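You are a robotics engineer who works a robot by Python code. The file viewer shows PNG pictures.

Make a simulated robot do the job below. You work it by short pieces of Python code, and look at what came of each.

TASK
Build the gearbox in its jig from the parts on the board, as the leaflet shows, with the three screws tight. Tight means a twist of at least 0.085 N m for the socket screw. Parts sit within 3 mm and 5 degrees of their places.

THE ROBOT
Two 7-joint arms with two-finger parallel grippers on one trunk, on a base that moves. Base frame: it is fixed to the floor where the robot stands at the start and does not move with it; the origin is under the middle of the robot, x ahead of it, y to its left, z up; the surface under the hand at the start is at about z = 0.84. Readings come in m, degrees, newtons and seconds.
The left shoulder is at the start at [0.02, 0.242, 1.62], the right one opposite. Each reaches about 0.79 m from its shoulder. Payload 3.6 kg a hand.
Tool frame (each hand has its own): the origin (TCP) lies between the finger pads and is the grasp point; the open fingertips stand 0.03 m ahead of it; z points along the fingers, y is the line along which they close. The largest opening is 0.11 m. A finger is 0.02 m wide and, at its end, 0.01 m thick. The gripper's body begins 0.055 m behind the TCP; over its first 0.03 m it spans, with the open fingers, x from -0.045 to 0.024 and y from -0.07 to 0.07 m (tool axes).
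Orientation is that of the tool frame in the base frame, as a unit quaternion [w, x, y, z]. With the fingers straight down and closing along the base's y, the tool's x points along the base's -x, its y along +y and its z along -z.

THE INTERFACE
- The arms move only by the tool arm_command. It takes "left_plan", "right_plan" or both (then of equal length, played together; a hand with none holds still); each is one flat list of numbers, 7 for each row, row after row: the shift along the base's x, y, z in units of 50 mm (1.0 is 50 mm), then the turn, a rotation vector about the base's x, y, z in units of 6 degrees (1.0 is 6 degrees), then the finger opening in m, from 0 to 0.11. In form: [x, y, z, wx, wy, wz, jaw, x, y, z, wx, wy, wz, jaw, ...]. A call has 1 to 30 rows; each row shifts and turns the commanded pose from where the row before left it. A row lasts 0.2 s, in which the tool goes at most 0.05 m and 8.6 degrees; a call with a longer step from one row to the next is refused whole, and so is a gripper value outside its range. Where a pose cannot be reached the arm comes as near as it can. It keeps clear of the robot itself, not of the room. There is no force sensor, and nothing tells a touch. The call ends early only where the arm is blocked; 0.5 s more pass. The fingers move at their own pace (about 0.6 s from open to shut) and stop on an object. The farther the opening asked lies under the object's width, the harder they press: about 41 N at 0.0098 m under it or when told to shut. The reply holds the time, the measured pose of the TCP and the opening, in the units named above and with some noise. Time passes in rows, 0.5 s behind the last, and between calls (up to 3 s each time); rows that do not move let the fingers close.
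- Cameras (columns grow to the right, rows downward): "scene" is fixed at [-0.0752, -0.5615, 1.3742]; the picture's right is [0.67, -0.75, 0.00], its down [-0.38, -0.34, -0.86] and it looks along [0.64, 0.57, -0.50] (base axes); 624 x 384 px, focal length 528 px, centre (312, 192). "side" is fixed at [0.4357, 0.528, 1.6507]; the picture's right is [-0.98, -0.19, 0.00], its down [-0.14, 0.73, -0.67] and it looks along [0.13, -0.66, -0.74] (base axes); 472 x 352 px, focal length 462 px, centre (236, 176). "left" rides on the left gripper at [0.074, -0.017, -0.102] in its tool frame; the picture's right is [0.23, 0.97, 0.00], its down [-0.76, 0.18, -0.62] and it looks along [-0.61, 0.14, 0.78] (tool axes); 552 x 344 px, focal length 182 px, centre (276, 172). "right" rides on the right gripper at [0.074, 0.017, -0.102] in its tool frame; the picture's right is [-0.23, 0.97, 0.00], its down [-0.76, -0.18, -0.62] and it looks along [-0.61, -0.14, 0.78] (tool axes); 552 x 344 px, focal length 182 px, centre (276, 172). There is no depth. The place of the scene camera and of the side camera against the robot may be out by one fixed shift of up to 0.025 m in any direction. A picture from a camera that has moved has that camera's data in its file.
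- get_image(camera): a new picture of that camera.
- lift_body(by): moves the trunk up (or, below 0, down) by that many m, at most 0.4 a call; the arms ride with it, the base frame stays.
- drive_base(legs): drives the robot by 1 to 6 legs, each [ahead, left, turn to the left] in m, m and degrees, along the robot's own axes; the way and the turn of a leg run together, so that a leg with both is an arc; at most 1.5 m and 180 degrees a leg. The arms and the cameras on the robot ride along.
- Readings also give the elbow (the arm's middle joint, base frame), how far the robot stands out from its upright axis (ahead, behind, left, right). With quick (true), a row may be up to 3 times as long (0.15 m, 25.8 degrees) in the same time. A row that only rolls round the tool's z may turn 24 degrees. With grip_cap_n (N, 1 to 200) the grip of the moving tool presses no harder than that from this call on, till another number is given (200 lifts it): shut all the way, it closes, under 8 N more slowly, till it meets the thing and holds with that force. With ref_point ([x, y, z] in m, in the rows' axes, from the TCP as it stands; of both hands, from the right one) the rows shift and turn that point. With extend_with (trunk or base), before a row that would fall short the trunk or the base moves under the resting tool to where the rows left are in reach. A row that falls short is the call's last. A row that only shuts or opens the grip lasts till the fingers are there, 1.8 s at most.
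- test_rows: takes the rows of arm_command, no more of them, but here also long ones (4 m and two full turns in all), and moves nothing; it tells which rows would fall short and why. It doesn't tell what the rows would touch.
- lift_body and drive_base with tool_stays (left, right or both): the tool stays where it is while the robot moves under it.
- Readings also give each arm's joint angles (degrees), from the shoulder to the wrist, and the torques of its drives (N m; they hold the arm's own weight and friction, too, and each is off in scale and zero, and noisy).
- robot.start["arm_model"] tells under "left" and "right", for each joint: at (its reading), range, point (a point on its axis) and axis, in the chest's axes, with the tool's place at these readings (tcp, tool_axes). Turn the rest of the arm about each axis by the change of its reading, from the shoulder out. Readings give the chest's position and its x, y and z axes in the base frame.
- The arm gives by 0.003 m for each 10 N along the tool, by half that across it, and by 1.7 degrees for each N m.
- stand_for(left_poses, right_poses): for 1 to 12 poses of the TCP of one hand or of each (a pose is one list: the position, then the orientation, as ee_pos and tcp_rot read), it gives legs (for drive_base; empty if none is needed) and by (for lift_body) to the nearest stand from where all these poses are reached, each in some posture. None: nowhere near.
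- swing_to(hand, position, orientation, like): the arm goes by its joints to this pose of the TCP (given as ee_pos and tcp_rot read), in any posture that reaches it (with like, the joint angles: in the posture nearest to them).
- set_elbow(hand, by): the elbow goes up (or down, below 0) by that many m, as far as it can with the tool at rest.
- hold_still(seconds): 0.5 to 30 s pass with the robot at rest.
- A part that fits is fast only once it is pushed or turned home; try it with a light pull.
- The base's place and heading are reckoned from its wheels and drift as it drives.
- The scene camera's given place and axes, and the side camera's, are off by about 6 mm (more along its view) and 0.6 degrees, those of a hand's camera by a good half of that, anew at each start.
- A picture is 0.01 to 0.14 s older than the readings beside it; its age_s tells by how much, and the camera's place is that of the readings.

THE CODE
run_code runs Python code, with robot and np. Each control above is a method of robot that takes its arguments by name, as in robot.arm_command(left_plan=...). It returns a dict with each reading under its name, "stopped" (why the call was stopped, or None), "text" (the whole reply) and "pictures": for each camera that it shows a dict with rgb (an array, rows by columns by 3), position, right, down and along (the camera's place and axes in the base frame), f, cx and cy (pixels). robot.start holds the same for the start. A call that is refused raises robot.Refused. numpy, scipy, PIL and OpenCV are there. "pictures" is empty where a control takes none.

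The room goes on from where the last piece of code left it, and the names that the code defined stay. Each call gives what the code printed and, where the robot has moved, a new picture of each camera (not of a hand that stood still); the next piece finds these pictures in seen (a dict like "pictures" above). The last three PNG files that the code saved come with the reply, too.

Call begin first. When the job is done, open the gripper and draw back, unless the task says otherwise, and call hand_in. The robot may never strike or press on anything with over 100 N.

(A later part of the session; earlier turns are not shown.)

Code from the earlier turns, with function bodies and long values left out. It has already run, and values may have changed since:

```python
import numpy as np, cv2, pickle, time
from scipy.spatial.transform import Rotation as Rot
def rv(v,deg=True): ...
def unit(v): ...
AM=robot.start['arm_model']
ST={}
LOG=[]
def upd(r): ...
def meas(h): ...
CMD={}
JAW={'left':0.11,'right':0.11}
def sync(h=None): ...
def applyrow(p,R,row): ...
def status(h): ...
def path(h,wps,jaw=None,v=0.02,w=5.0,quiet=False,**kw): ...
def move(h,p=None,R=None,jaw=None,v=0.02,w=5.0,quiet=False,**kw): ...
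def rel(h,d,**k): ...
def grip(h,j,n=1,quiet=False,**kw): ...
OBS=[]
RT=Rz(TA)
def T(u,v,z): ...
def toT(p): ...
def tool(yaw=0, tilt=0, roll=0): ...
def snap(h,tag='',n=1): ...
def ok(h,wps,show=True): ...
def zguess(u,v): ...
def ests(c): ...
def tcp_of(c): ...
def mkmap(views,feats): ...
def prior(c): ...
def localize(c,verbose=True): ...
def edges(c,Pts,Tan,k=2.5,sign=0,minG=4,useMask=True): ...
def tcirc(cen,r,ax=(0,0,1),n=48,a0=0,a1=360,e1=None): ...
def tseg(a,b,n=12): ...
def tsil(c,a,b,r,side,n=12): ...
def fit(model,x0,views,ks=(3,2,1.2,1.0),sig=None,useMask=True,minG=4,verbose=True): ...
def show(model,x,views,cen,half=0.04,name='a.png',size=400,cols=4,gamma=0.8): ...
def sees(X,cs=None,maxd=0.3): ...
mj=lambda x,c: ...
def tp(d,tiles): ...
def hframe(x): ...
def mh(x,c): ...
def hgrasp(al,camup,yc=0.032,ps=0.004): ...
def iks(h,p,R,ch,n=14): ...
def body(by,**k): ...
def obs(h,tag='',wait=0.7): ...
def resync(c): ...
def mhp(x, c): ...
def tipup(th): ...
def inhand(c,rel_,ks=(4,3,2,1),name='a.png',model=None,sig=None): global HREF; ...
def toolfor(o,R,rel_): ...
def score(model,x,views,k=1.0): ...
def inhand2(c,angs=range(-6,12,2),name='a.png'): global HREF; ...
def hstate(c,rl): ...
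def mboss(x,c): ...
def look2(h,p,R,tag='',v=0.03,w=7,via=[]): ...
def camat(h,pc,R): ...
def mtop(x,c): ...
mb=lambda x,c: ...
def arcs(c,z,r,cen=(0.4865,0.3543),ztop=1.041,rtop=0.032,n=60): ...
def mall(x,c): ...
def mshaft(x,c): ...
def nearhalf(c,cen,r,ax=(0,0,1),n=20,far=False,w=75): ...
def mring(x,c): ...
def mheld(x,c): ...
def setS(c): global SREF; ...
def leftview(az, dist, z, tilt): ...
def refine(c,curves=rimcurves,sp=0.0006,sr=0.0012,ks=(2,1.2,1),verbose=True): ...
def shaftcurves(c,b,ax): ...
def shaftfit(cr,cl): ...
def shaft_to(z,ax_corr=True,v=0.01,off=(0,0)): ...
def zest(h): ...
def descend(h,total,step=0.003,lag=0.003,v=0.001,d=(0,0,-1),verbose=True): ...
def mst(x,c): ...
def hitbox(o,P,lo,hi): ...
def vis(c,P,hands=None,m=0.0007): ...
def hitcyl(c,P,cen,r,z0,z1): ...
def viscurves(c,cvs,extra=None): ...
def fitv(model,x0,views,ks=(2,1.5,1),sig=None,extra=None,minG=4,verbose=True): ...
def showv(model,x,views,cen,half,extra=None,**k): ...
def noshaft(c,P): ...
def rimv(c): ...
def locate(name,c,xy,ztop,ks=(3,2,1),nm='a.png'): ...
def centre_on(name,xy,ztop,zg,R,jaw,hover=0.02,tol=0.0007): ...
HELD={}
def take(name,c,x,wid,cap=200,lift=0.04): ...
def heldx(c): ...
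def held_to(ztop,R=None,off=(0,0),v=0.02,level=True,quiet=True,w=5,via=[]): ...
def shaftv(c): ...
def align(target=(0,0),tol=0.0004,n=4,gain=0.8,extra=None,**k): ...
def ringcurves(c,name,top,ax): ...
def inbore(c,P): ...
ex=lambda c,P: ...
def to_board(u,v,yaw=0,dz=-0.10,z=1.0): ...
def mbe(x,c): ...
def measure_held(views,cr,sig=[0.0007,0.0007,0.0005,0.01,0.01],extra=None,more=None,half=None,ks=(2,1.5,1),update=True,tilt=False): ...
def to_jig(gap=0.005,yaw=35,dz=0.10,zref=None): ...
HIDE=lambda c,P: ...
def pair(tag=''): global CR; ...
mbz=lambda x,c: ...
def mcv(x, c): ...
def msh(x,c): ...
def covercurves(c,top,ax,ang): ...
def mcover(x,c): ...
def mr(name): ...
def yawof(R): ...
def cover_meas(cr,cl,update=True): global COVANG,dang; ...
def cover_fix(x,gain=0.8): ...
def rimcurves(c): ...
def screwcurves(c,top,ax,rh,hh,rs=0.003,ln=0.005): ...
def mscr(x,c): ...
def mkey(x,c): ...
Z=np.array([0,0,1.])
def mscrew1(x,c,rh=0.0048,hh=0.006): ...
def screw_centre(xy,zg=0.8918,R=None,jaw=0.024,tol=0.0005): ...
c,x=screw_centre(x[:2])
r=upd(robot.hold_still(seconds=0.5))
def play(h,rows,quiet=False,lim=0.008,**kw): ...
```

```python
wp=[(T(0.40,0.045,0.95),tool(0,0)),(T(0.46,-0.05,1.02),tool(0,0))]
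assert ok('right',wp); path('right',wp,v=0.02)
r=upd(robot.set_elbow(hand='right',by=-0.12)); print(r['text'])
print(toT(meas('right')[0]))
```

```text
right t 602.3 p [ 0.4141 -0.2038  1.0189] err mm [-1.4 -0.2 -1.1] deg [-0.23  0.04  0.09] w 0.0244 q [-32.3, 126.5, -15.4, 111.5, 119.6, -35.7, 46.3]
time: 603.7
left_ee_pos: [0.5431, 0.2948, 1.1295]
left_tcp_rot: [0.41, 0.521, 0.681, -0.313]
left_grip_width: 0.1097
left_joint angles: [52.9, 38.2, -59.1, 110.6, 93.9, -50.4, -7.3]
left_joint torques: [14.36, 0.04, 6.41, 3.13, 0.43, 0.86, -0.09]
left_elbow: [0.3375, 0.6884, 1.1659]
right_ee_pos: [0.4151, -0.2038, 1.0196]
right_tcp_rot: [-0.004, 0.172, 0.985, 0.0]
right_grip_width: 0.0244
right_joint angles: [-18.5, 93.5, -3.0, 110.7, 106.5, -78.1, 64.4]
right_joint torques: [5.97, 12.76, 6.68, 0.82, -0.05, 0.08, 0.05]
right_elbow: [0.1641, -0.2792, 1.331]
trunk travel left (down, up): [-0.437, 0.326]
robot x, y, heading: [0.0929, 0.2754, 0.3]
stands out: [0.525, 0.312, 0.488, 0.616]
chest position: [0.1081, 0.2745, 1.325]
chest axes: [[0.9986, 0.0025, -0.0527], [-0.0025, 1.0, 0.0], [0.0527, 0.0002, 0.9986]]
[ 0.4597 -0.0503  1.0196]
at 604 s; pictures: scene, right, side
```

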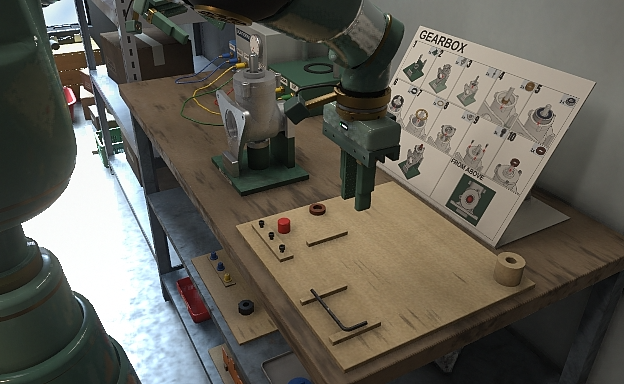

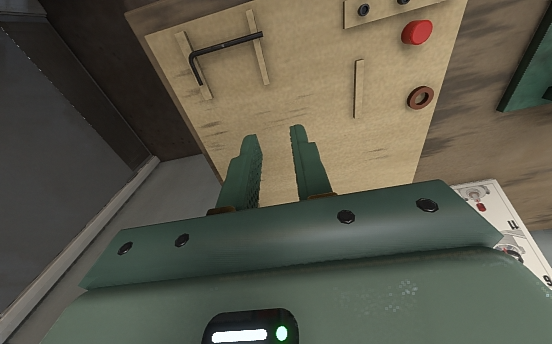

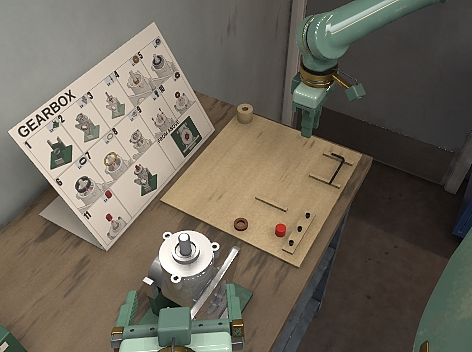

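```python
wp=[(T(0.50,0.04,1.02),tool(0,0))]
assert ok('right',wp); path('right',wp,v=0.03)
body(1.433-ST['chest position'][2],tool_stays='both')
status('right'); print(ST['right_elbow'],ST['chest position'])
r=upd(robot.set_elbow(hand='right',by=-0.03)); status('right'); print(ST['right_elbow'])
wp=[(T(0.3987,0.0593,0.93),tool(0,0)),(T(0.3987,0.0593,0.89),tool(0,0))]
print(ok('right',wp)); path('right',wp[:1],v=0.025); print(ST['right_elbow'])
c=obs('right','screw'); resync(c)
```

```text
right t 605.0 p [ 0.4837 -0.1323  1.0196] err mm [-0.1  0.3 -0.4] deg [-0.07  0.25  0.2 ] w 0.0244 q [26.4, 62.6, -26.7, 106.0, 105.8, -118.7, 86.7]
None chest [0.0952, 0.2754, 1.4331] [-0.546, 0.218]
left t 607.3 p [0.5431 0.2933 1.1299] err mm [-0.6  0.1 -0.6] deg [-0.04  0.13  0.01] w 0.1097 q [40.8, 33.3, -60.3, 96.4, 97.0, -42.9, -30.3]
right t 607.3 p [ 0.4851 -0.1321  1.0187] err mm [ 1.3  0.5 -1.3] deg [-0.09  0.13  0.2 ] w 0.0244 q [18.3, 50.0, -26.3, 91.3, 85.7, -106.3, 71.3]
right t 607.3 p [ 0.4851 -0.1321  1.0187] err mm [ 1.3  0.5 -1.3] deg [-0.09  0.13  0.2 ] w 0.0244 q [18.3, 50.0, -26.3, 91.3, 85.7, -106.3, 71.3]
[0.2045, -0.1974, 1.2385] [0.0952, 0.2754, 1.4331]
right t 608.2 p [ 0.4845 -0.1313  1.0196] err mm [ 0.7  1.3 -0.4] deg [-0.09  0.13  0.2 ] w 0.0244 q [14.5, 43.6, -16.3, 91.3, 82.9, -114.1, 70.3]
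[0.1973, -0.179, 1.2147]
True
right t 609.9 p [ 0.3944 -0.0819  0.93  ] err mm [-0.7 -1.9  0. ] deg [-0.09  0.13  0.2 ] w 0.0244 q [-3.8, 39.6, -17.4, 99.2, 66.0, -98.4, 69.5]
[0.1259, -0.158, 1.184]
loc right n 149 med 0.33 d [-0.2 -0.7  0.1] [-0.01 -0.05 -0.04] tcpT [0.3997 0.0586 0.9309] vs cmd(T) mm [ 1.  -0.7  0.9] deg [-0.08 -0.    0.09]
at 611 s; pictures: scene, right, side
```

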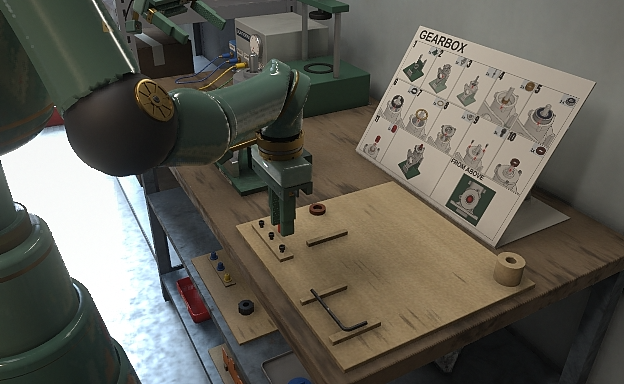

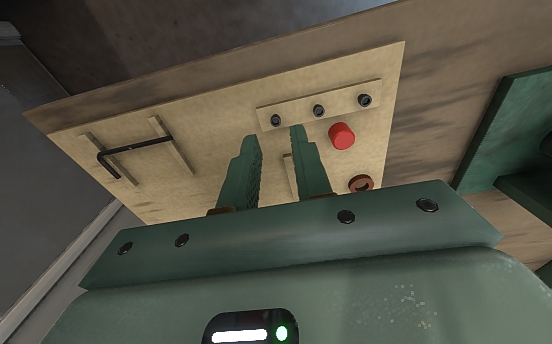

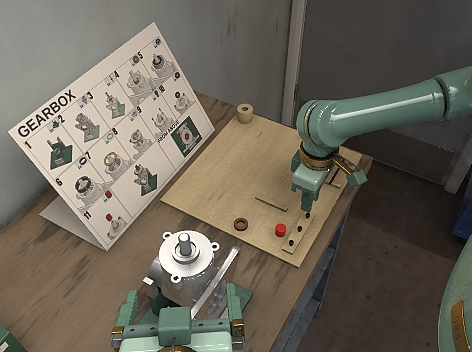

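```python
def screw_centre(xy,zg=0.8918,R=None,jaw=0.024,tol=0.0005):
    R=tool(0,0) if R is None else R
    wp=[(T(xy[0],xy[1],zg),R)]; assert ok('right',wp)
    move('right',T(xy[0],xy[1],zg+0.001),R,jaw=jaw,v=0.008,quiet=True)
    for it in range(4):
        c=obs('right','screw'); x=fitv(mscrew1,[xy[0],xy[1],0.869,0,0],[c],sig=[0.002,0.002,0.0001,1e-4,1e-4])
        e=np.r_[x[:2],zg]-toT(c['tcp'][0]); print('to go mm',(e*1000).round(1))
        assert np.abs(e).max()<0.004
        if np.abs(e).max()<tol or it==3: break
        rel('right',RT@e*0.8,v=0.001,quiet=True)
    return c,x
c,x=screw_centre((0.3986,0.0592))
showv(mscrew1,x,[c],T(*x[:3]),0.025,size=800);
```

```text
loc right n 94 med 0.36 d [ 0.3 -0.1  0.3] [-0.04 -0.06 -0.05] tcpT [0.3973 0.0606 0.8919] vs cmd(T) mm [-1.3  1.4 -0.9] deg [-0.07  0.    0.1 ]
fit [0.3988 0.0592 0.869  0.     0.    ] sd [0.11 0.05 0.1  0.1  0.1 ] n 33 med 0.10
to go mm [ 1.5 -1.4 -0.1]
loc right n 99 med 0.40 d [-0.1  0.3  1. ] [ 0.   -0.08 -0.02] tcpT [0.3991 0.0599 0.8912] vs cmd(T) mm [-0.6  1.8 -1.5] deg [-0.09 -0.02  0.09]
fit [0.3987 0.0592 0.869  0.     0.    ] sd [0.1  0.06 0.1  0.1  0.1 ] n 33 med 0.18
to go mm [-0.5 -0.6  0.6]
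loc right n 97 med 0.38 d [ 0.4 -0.3  0.6] [-0.01 -0.11 -0.06] tcpT [0.3988 0.0591 0.8919] vs cmd(T) mm [-0.6  1.5 -1.3] deg [-0.1  -0.06  0.09]
fit [0.3987 0.0593 0.869  0.     0.    ] sd [0.1  0.05 0.1  0.1  0.1 ] n 33 med 0.13
to go mm [-0.2  0.2 -0.1]
at 615 s; pictures: scene, right, side, a.png
```

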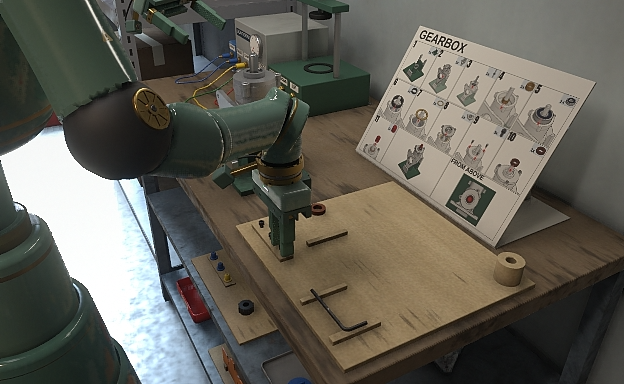

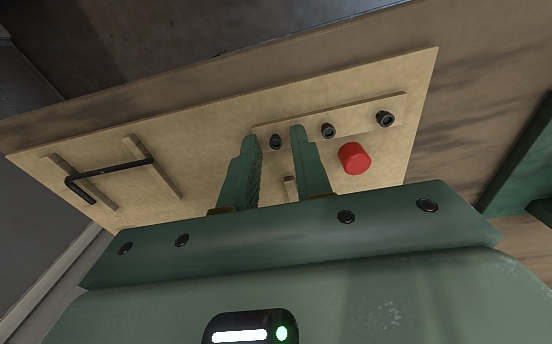

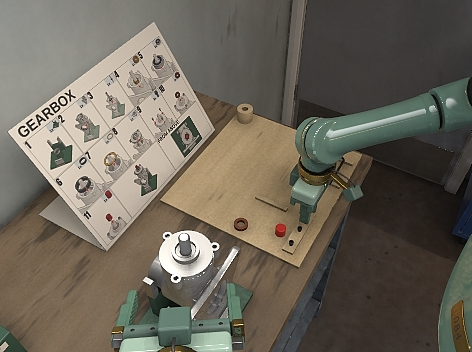

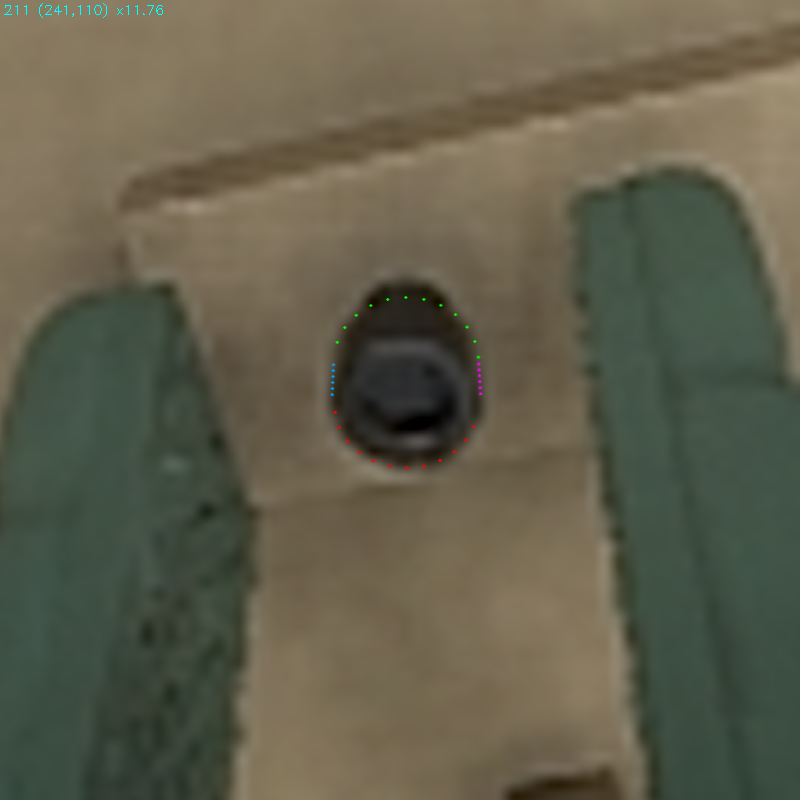

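```python
def screw_take(c,x,cap=30):
    p,R=c['tcp']; rl=(R.T@(T(*x[:3])-p),R.T@Z)
    grip('right',0.014,quiet=True,grip_cap_n=cap); grip('right',0.0,3)
    rel('right',[0,0,0.008],v=0.002,quiet=True); rel('right',[0,0,0.03],v=0.01)
    c=obs('right','screw'); HELD.clear(); SH['rel']=rl
    x=fitv(mscrew1,shx(c),[c],sig=[0.001,0.001,0.0001,1e-4,1e-4]); p,R=c['tcp']; print('in hand',(R.T@(T(*x[:3])-p)*1000).round(2),'was',(rl[0]*1000).round(2))
    return c,x
SH={}
def shx(c):
    p,R=c['tcp']; a=toT(R@SH['rel'][1]); return np.r_[toT(p+R@SH['rel'][0]),a[:2]/a[2]]
c,x=screw_take(c,x)
showv(mscrew1,x,[c],T(*x[:3]),0.025,size=800);
```

```text
right t 616.7 p [ 0.3952 -0.0809  0.8911] err mm [ 0.   0.9 -2.1] deg [-0.09  0.13  0.2 ] w 0.0089 q [-2.6, 36.5, -19.4, 91.1, 60.7, -91.0, 63.6]
right t 619.0 p [ 0.3949 -0.0805  0.9296] err mm [-0.3  1.3 -1.6] deg [-0.09  0.13  0.2 ] w 0.0089 q [-3.8, 39.8, -17.8, 99.2, 66.1, -98.2, 69.7]
loc right n 143 med 0.36 d [-0.  -0.   0.1] [ 0.02 -0.07 -0.06] tcpT [0.3991 0.0589 0.9298] vs cmd(T) mm [-0.3  1.4 -1.4] deg [-0.09  0.08  0.1 ]
fit [ 0.3986  0.059   0.9069  0.0024 -0.0001] sd [0.09 0.07 0.1  0.1  0.1 ] n 23 med 0.08
in hand [ 0.48  0.12 22.87] was [ 0.18  0.27 22.87]
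at 620 s; pictures: scene, right, side, a.png
```

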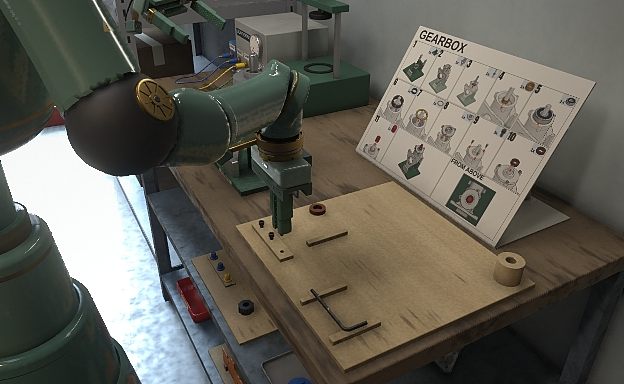

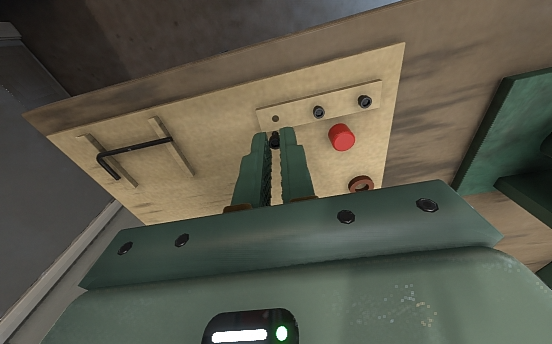

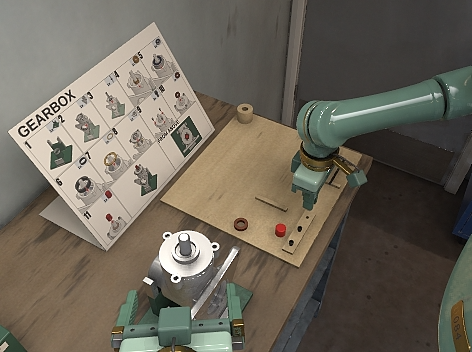

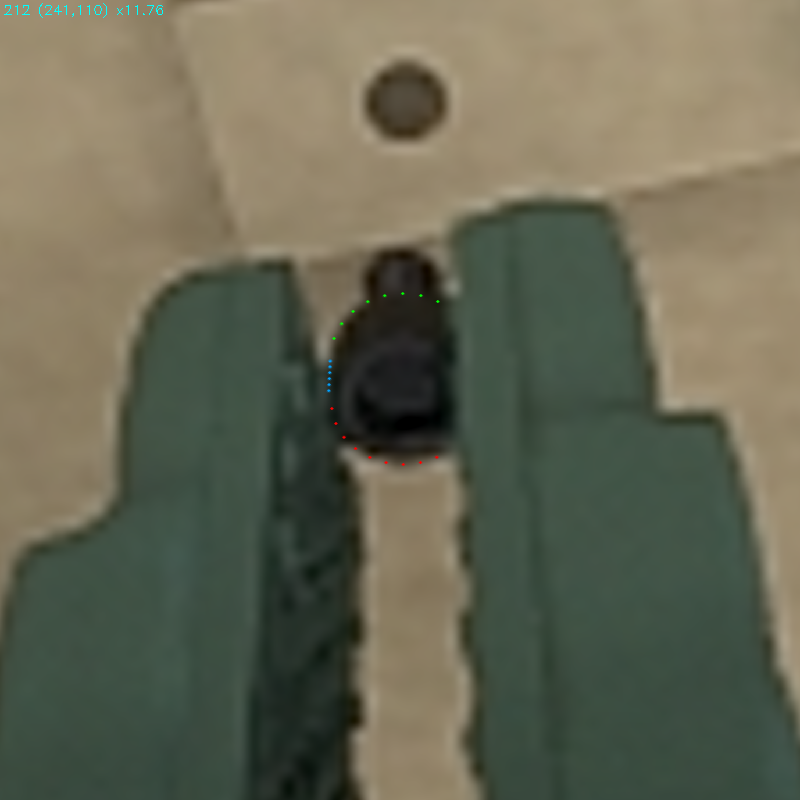

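```python
EARXY=[np.array(e) for e in [(0.5295,0.3434),(0.4745,0.3975),(0.4550,0.3228)]]
SL=0.018
def mscrew2(x,c,rh=0.0048,hh=0.006,rs=0.0029):
    top=T(*x[:3]); ax=unit(T(x[3],x[4],1)); out=screwcurves(c,top,ax,rh,hh)
    for s in(-1,1): out+=[tsil(c,top-ax*0.0075,top-ax*(SL-0.001),rs,s,8)]
    out+=[nearhalf(c,top-ax*SL,rs-0.0004,ax,8,w=70)]
    return out
def nohead(x):
    return lambda c,P: noshaft(c,P)&~hitcyl(c,P,T(*x[:3]),0.0046,x[2]-0.0058,x[2]-0.0003)
def screw_to(xy,ztip,R,via=[],v=0.03):
    R=rv(np.cross(R@SH['rel'][1],Z),False)@R
    wp=via+[(T(xy[0],xy[1],ztip+SL)-R@SH['rel'][0],R)]; assert ok('right',wp); path('right',wp,v=v,w=6,quiet=True)
resync(c)
E=EARXY[2]
screw_to(E,1.056,tool(35,0),via=[(T(0.42,0.09,1.05),tool(10,0)),(T(0.45,0.2,1.14),tool(35,0)),(T(E[0],E[1],1.14),tool(35,0))])
status('right')
cr,cl=pair('screw')
x0=shx(cr); print(x0)
x=fitv(mscrew2,x0,[cr,cl],sig=[0.001,0.001,0.0005,0.02,0.02],extra=nohead(x0))
def earc(c): return viscurves(c,[tcirc(T(e[0],e[1],1.048),0.0035,n=16) for e in EARXY],noshaft)
show(lambda x,c:viscurves(c,mscrew2(x,c),nohead(x))+earc(c),x,[cr,cl],T(*x[:3])-[0,0,0.015],0.025,size=800)
show(None,x,[cr,cl],T(*x[:3])-[0,0,0.015],0.025,size=800,name='b.png');
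```

```text
right t 623.6 p [0.539  0.1471 1.0971] err mm [ 1.1 -1.4  0.2] deg [ 0.18  0.21 -0.04] w 0.0089 q [46.0, 21.1, -51.8, 91.4, 96.4, -132.3, 83.8]
loc right n 338 med 0.15 d [-0.2  0.1  0.5] [0.07 0.1  0.  ] tcpT [0.4566 0.3214 1.0977] vs cmd(T) mm [ 1.3 -1.3  0.9] deg [ 0.07  0.29 -0.04]
[ 0.4563  0.3215  1.075   0.005  -0.0013]
fit [ 0.4555  0.3208  1.0762 -0.0173 -0.0255] sd [0.13 0.1  0.12 9.19 9.72] n 53 med 0.19
at 624 s; pictures: scene, right, side, a.png, b.png
```

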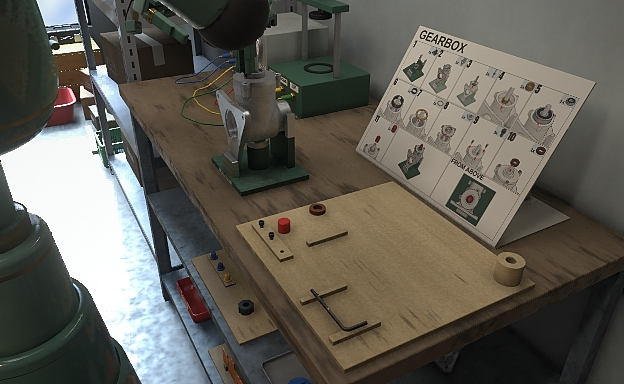

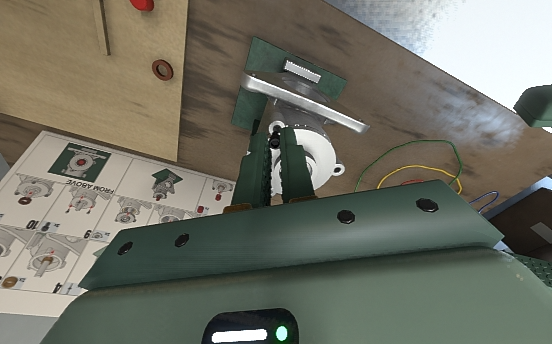

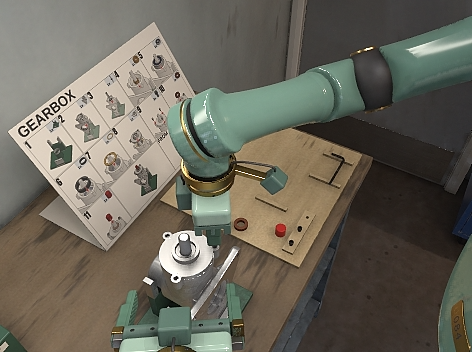

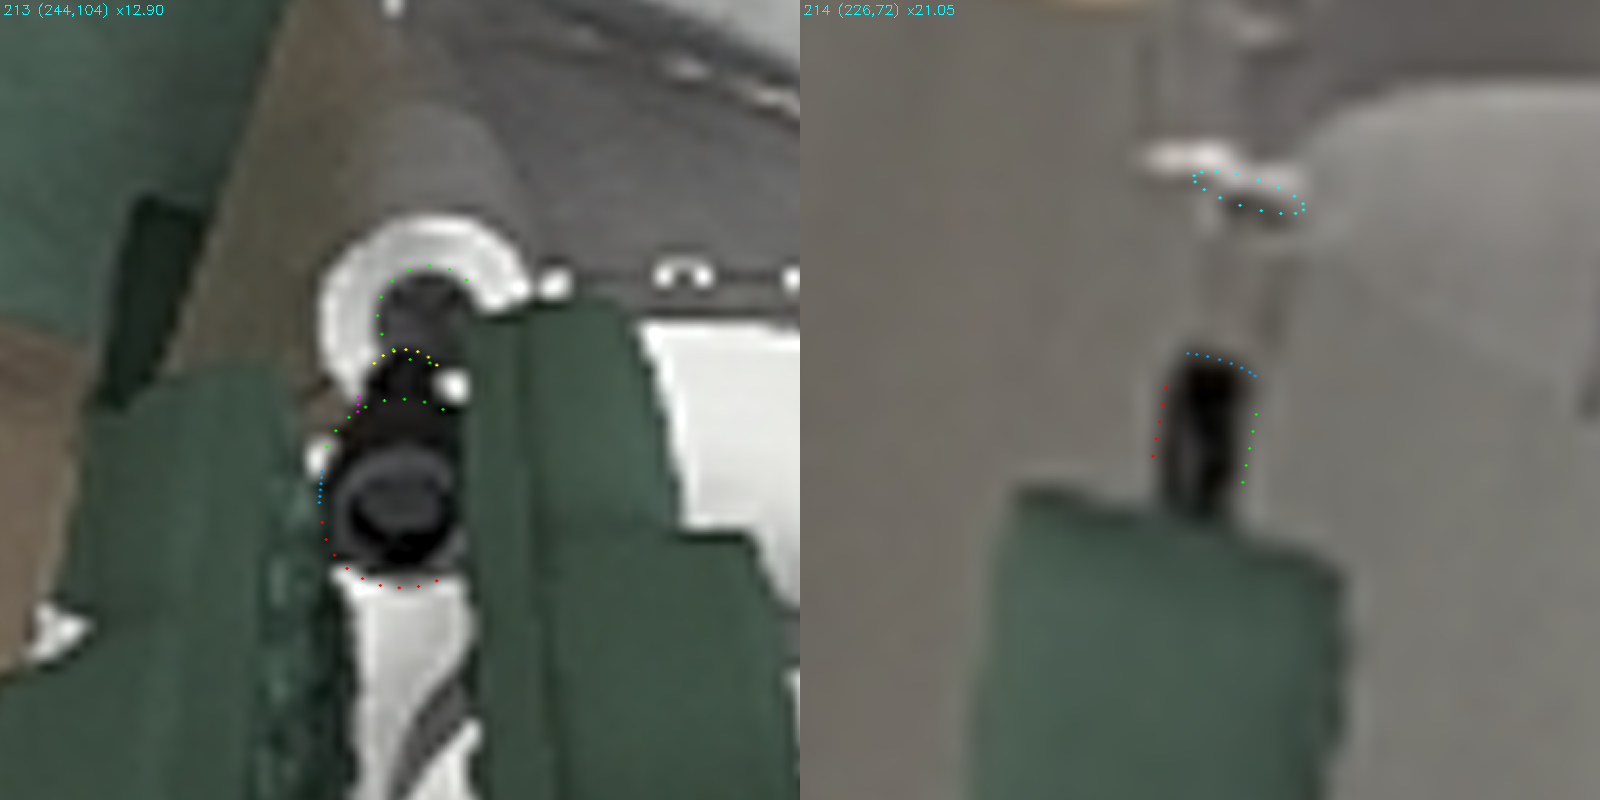

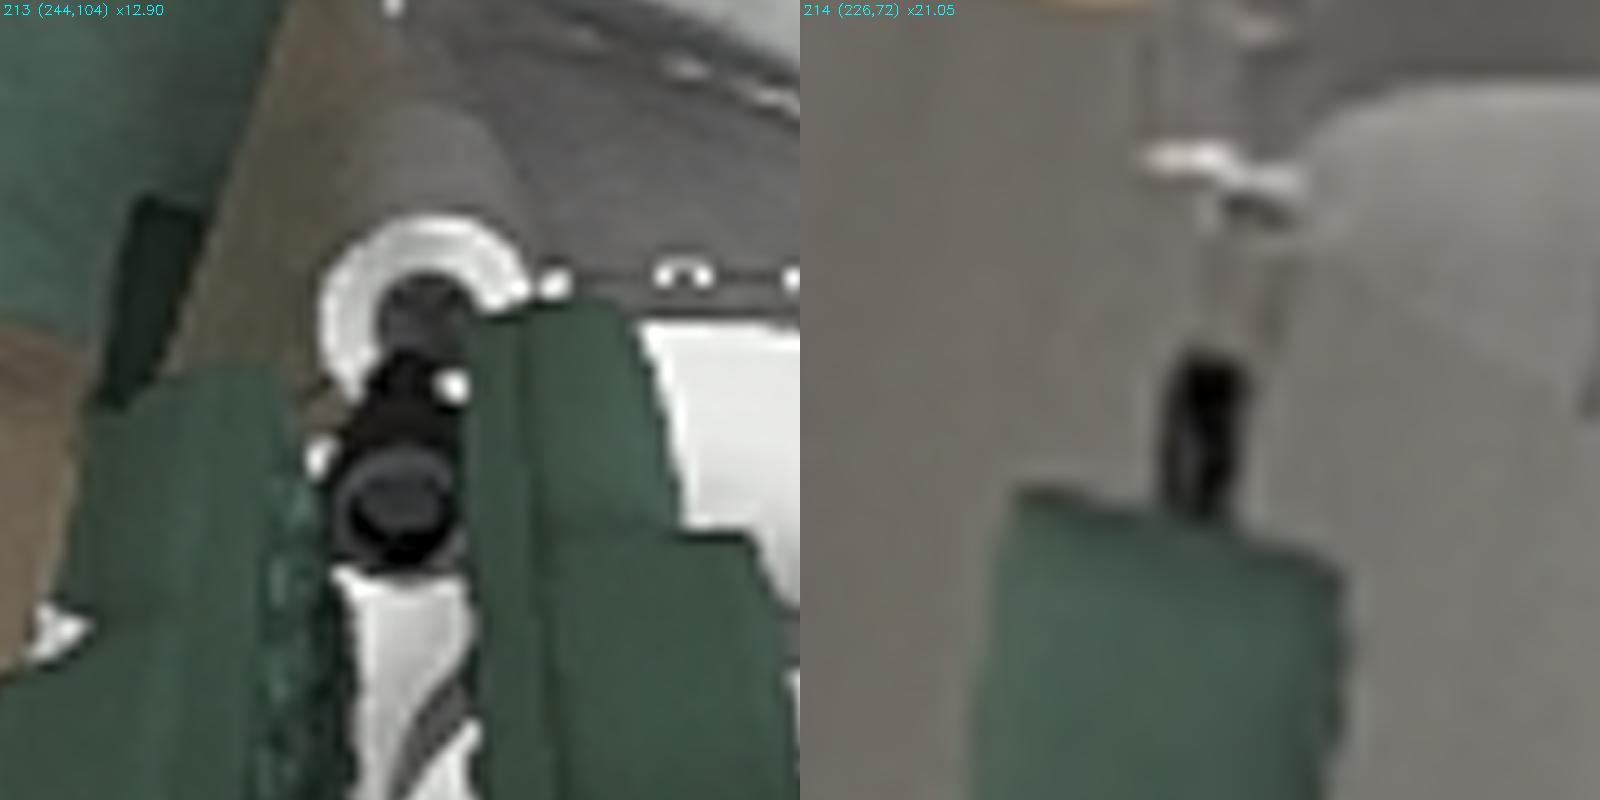

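```python
def screw_meas(E,showit=True):
    cr,cl=pair('screw'); x0=shx(cr)
    m=lambda x,c:mscrew2(x,c,rh=0.0047,rs=0.0027)
    x=fitv(m,x0,[cr,cl],sig=[0.0005,0.0005,0.0003,0.004,0.004],extra=nohead(x0),ks=(1.5,1))
    tip=x[:3]-unit(np.r_[x[3:5],1])*SL; tip0=x0[:3]-unit(np.r_[x0[3:5],1])*SL
    print('tip off mm',((tip[:2]-E)*1000).round(2),'z %.4f'%tip[2],'| by hand',((tip0[:2]-E)*1000).round(2),'z %.4f'%tip0[2])
    if showit: show(lambda x,c:viscurves(c,m(x,c),nohead(x))+earc(c),x,[cr,cl],T(*x[:3])-[0,0,0.012],0.022,size=800)
    return 0.5*(tip+tip0),cr,cl
def screw_align(E,zt,n=4,tol=0.00035):
    for it in range(n):
        tip,cr,cl=screw_meas(E); e=np.r_[E,zt]-tip
        if (np.linalg.norm(e[:2])<tol and abs(e[2])<0.0008) or it==n-1: break
        rel('right',RT@(e*[0.8,0.8,0.9]),v=0.002,quiet=True)
    return tip,cr,cl
tip,cr,cl=screw_align(E,1.050)
```

```text
loc right n 331 med 0.15 d [-0.2  0.   0.6] [ 0.08  0.1  -0.  ] tcpT [0.4567 0.3214 1.0979] vs cmd(T) mm [ 1.4 -1.3  1. ] deg [ 0.08  0.29 -0.05]
fit [ 0.4558  0.3209  1.076   0.0043 -0.003 ] sd [0.09 0.07 0.12 3.7  3.77] n 53 med 0.17
tip off mm [ 0.71 -1.81] z 1.0580 | by hand [ 1.26 -1.3 ] z 1.0571
loc right n 329 med 0.15 d [0.6 0.6 0.4] [ 0.07  0.08 -0.03] tcpT [0.4555 0.3226 1.0912] vs cmd(T) mm [ 1.1 -1.4  1.1] deg [ 0.1   0.28 -0.05]
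fit [ 0.455   0.3222  1.069   0.0054 -0.0023] sd [0.09 0.07 0.13 3.7  3.77] n 53 med 0.17
tip off mm [-0.14 -0.59] z 1.0510 | by hand [ 0.2  -0.06] z 1.0505
at 627 s; pictures: scene, right, side, a.png
```

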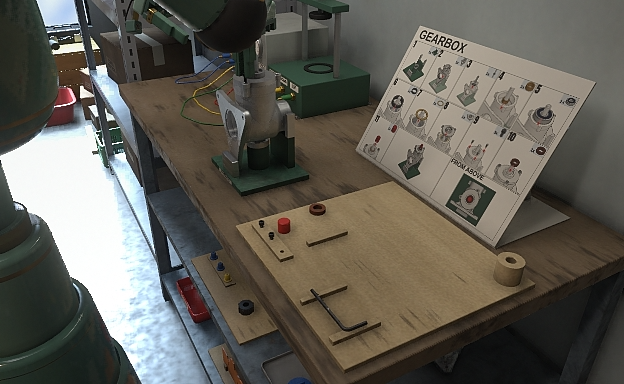

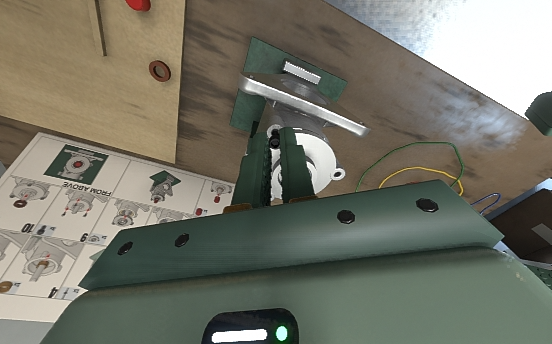

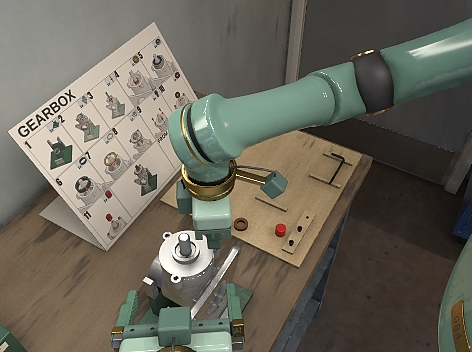

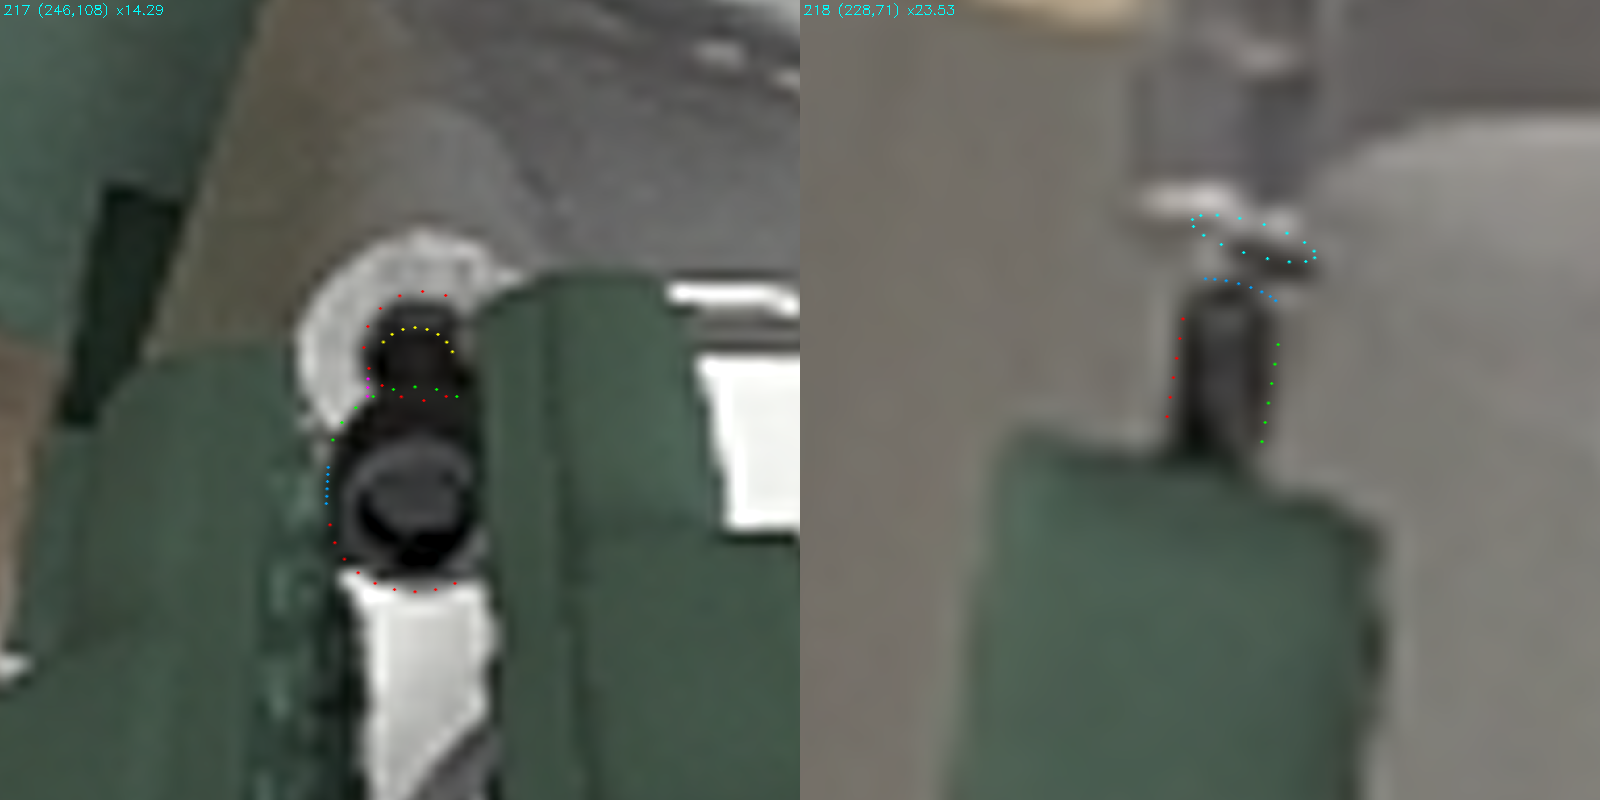

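```python
rel('right',T(0.0002,0.0003,0),v=0.001,quiet=True)
hit=descend('right',0.008,step=0.002,lag=0.002,v=0.001)
tip,cr,cl=screw_meas(E)
```

```text
z 1.0880 err [ 0.9 -0.9 -0.1] [13.29, 0.32, 5.54, 4.47, -0.07, 0.11, -0.03] 0.0089
z 1.0860 err [ 1.  -0.5 -0.1] [13.17, -0.47, 5.08, 4.24, 0.04, 0.14, -0.06] 0.0089
z 1.0832 err [-0.2  0.1 -0.9] [13.54, -0.27, 4.91, 4.35, -0.13, -0.01, 0.0] 0.0089
z 1.0810 err [ 0.2 -1.2 -1.1] [13.49, -1.49, 4.58, 4.86, 0.25, 0.27, 0.02] 0.0089
loc right n 321 med 0.13 d [ 0.4 -0.1  0.1] [-0.03  0.    0.06] tcpT [0.4552 0.3235 1.0814] vs cmd(T) mm [ 0.6 -0.8 -0.7] deg [-0.01  0.23 -0.07]
fit [0.4548 0.3232 1.0582 0.0041 0.0017] sd [0.11 0.07 0.13 3.87 3.82] n 55 med 0.39
tip off mm [-0.23  0.33] z 1.0402 | by hand [0.07 0.97] z 1.0407
at 631 s; pictures: scene, right, side, a.png
```

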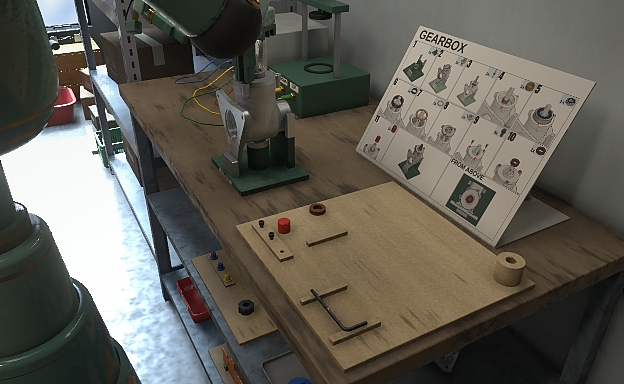

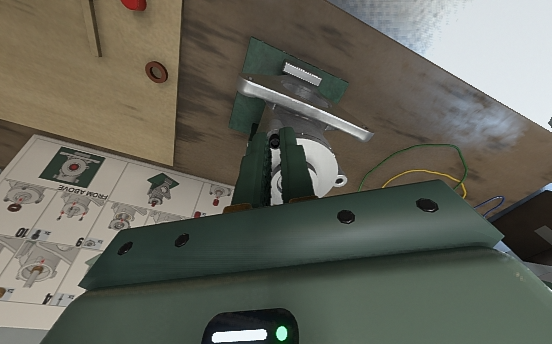

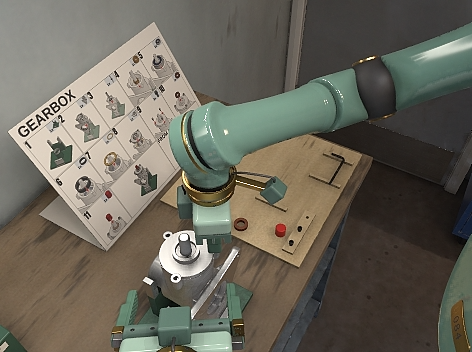

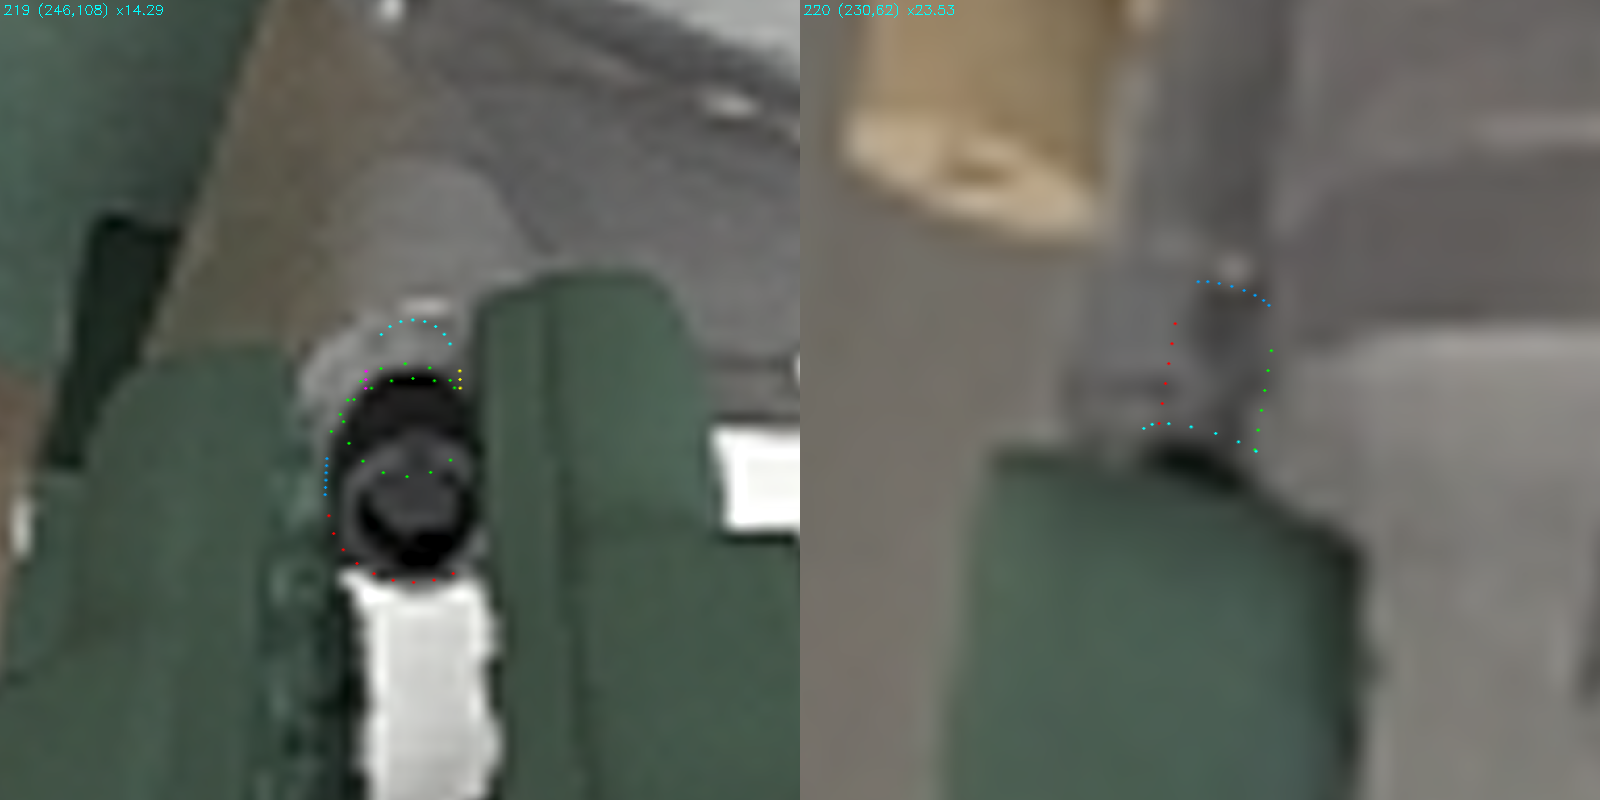

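```python
grip('right',0.017,2)
cr,cl=pair('screw'); 
mh_=lambda x,c:mscrew1(x,c,rh=0.0047)
x=fitv(mh_,[E[0],E[1],1.058,0,0],[cr],sig=[0.0002,0.0002,0.002,0.002,0.002],extra=noshaft)
showv(mh_,x,[cr,cl],T(*x[:3])-[0,0,0.005],0.022,extra=noshaft,size=800)
def rollrows(deg,jaw,dz=0,step=20):
    n=int(np.ceil(abs(deg)/step)); a=CMD['right'][1][:,2]*(-1)
    return [[0,0,dz/n/0.05]+list(a*deg/n/6)+[jaw] for _ in range(n)]
r=robot.test_rows(right_plan=[float(v) for row in rollrows(235,0.017) for v in row]); print(r['text'])
r=robot.test_rows(right_plan=[float(v) for row in rollrows(-80,0.017) for v in row]); print(r['text'])
print(ST['right_elbow'],ST['right_joint angles'])
```

```text
right t 631.6 p [0.5381 0.1492 1.0813] err mm [ 0.2 -0.9 -0.8] deg [ 0.06  0.2  -0.15] w 0.017 q [43.7, 19.7, -50.7, 90.0, 92.3, -130.8, 81.3]
loc right n 325 med 0.14 d [-0.1  0.4  0.3] [-0.01  0.03  0.04] tcpT [0.4547 0.324  1.0821] vs cmd(T) mm [ 0.1 -0.3 -0. ] deg [ 0.02  0.24 -0.07]
fit [ 0.4548  0.3231  1.0592  0.0001 -0.0001] sd [0.18 0.08 0.35 2.   2.  ] n 36 med 0.11
every row is in reach
every row is in reach
[0.3331, -0.0521, 1.224] [43.7, 19.7, -50.7, 90.0, 92.3, -130.8, 81.3]
at 632 s; pictures: scene, right, side, a.png
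```

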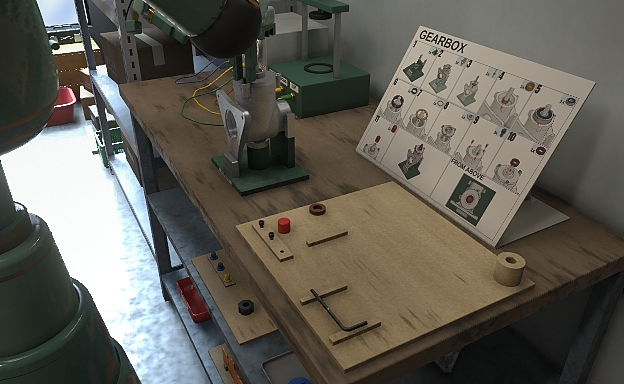

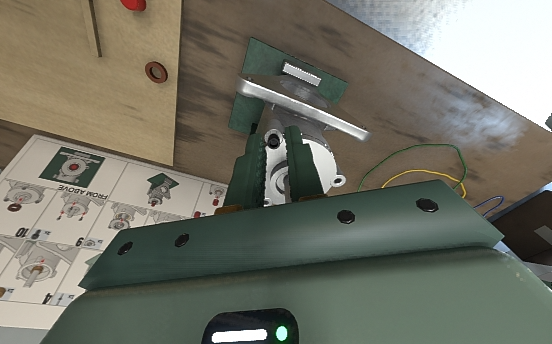

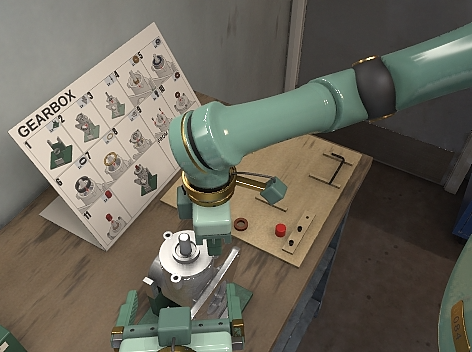

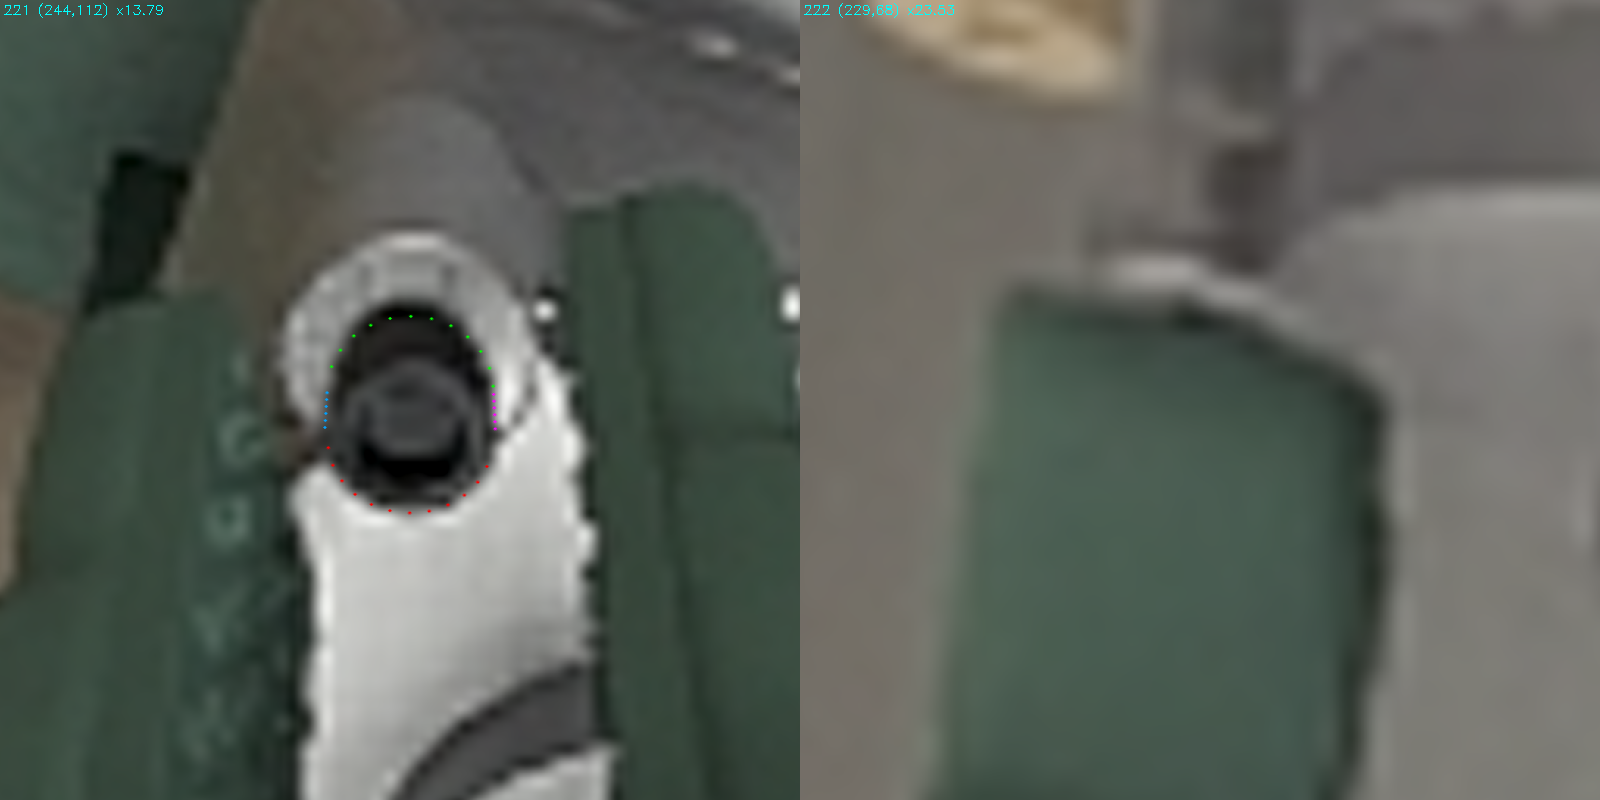

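```python
def robs(tag='screw'):
    global CR
    upd(robot.hold_still(seconds=0.5)); c=snap('right',tag); localize(c,False); CR=c
    c['hands']=[(c['tcp'][0],c['tcp'][1],ST['right_grip_width'])]
    try: refine(c,lambda c:rimv(c)+shaftv(c),verbose=False)
    except ValueError: pass
    c['hands']=[(c['tcp'][0],c['tcp'][1],ST['right_grip_width'])]
    return c
def curyaw(): 
    a=toT(-CMD['right'][1][:,0]); return np.degrees(np.arctan2(a[1],a[0]))
rel('right',T(0.0001,-0.0007,0.0005),v=0.001,quiet=True)
vs=[cr]
for d in(80,80,75):
    play('right',rollrows(d,0.018),quiet=True); c=robs(); vs.append(c)
    print('yaw %.0f'%curyaw(),'tcp-E mm',((toT(c['tcp'][0])-np.r_[E,1.08])*1000).round(2),'meas',((toT(meas('right')[0])-np.r_[E,1.08])*1000).round(1),ST['right_joint angles'],c['nloc'])
x=fitv(mh_,[E[0],E[1],1.058,0,0],vs,sig=[0.001,0.001,0.002,0.002,0.002],extra=noshaft)
showv(mh_,x,vs,T(*x[:3])-[0,0,0.005],0.02,extra=noshaft,size=400);
```

```text
yaw 115 tcp-E mm [0.15 0.87 2.59] meas [-1.6  0.2  1.7] [43.0, 19.3, -49.4, 90.1, 92.3, -132.4, 1.8] 118
yaw -165 tcp-E mm [0.08 1.27 2.46] meas [-0.3  0.4  2. ] [42.1, 18.7, -48.1, 90.3, 91.4, -133.1, -78.7] 255
yaw -90 tcp-E mm [0.15 1.08 2.77] meas [-0.2  0.4  2.4] [41.8, 18.3, -47.4, 90.2, 91.6, -134.0, -153.3] 153
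fit [0.4548 0.3233 1.059  0.0001 0.    ] sd [0.04 0.04 0.08 1.99 1.99] n 124 med 0.20
at 638 s; pictures: scene, right, side, a.png
```

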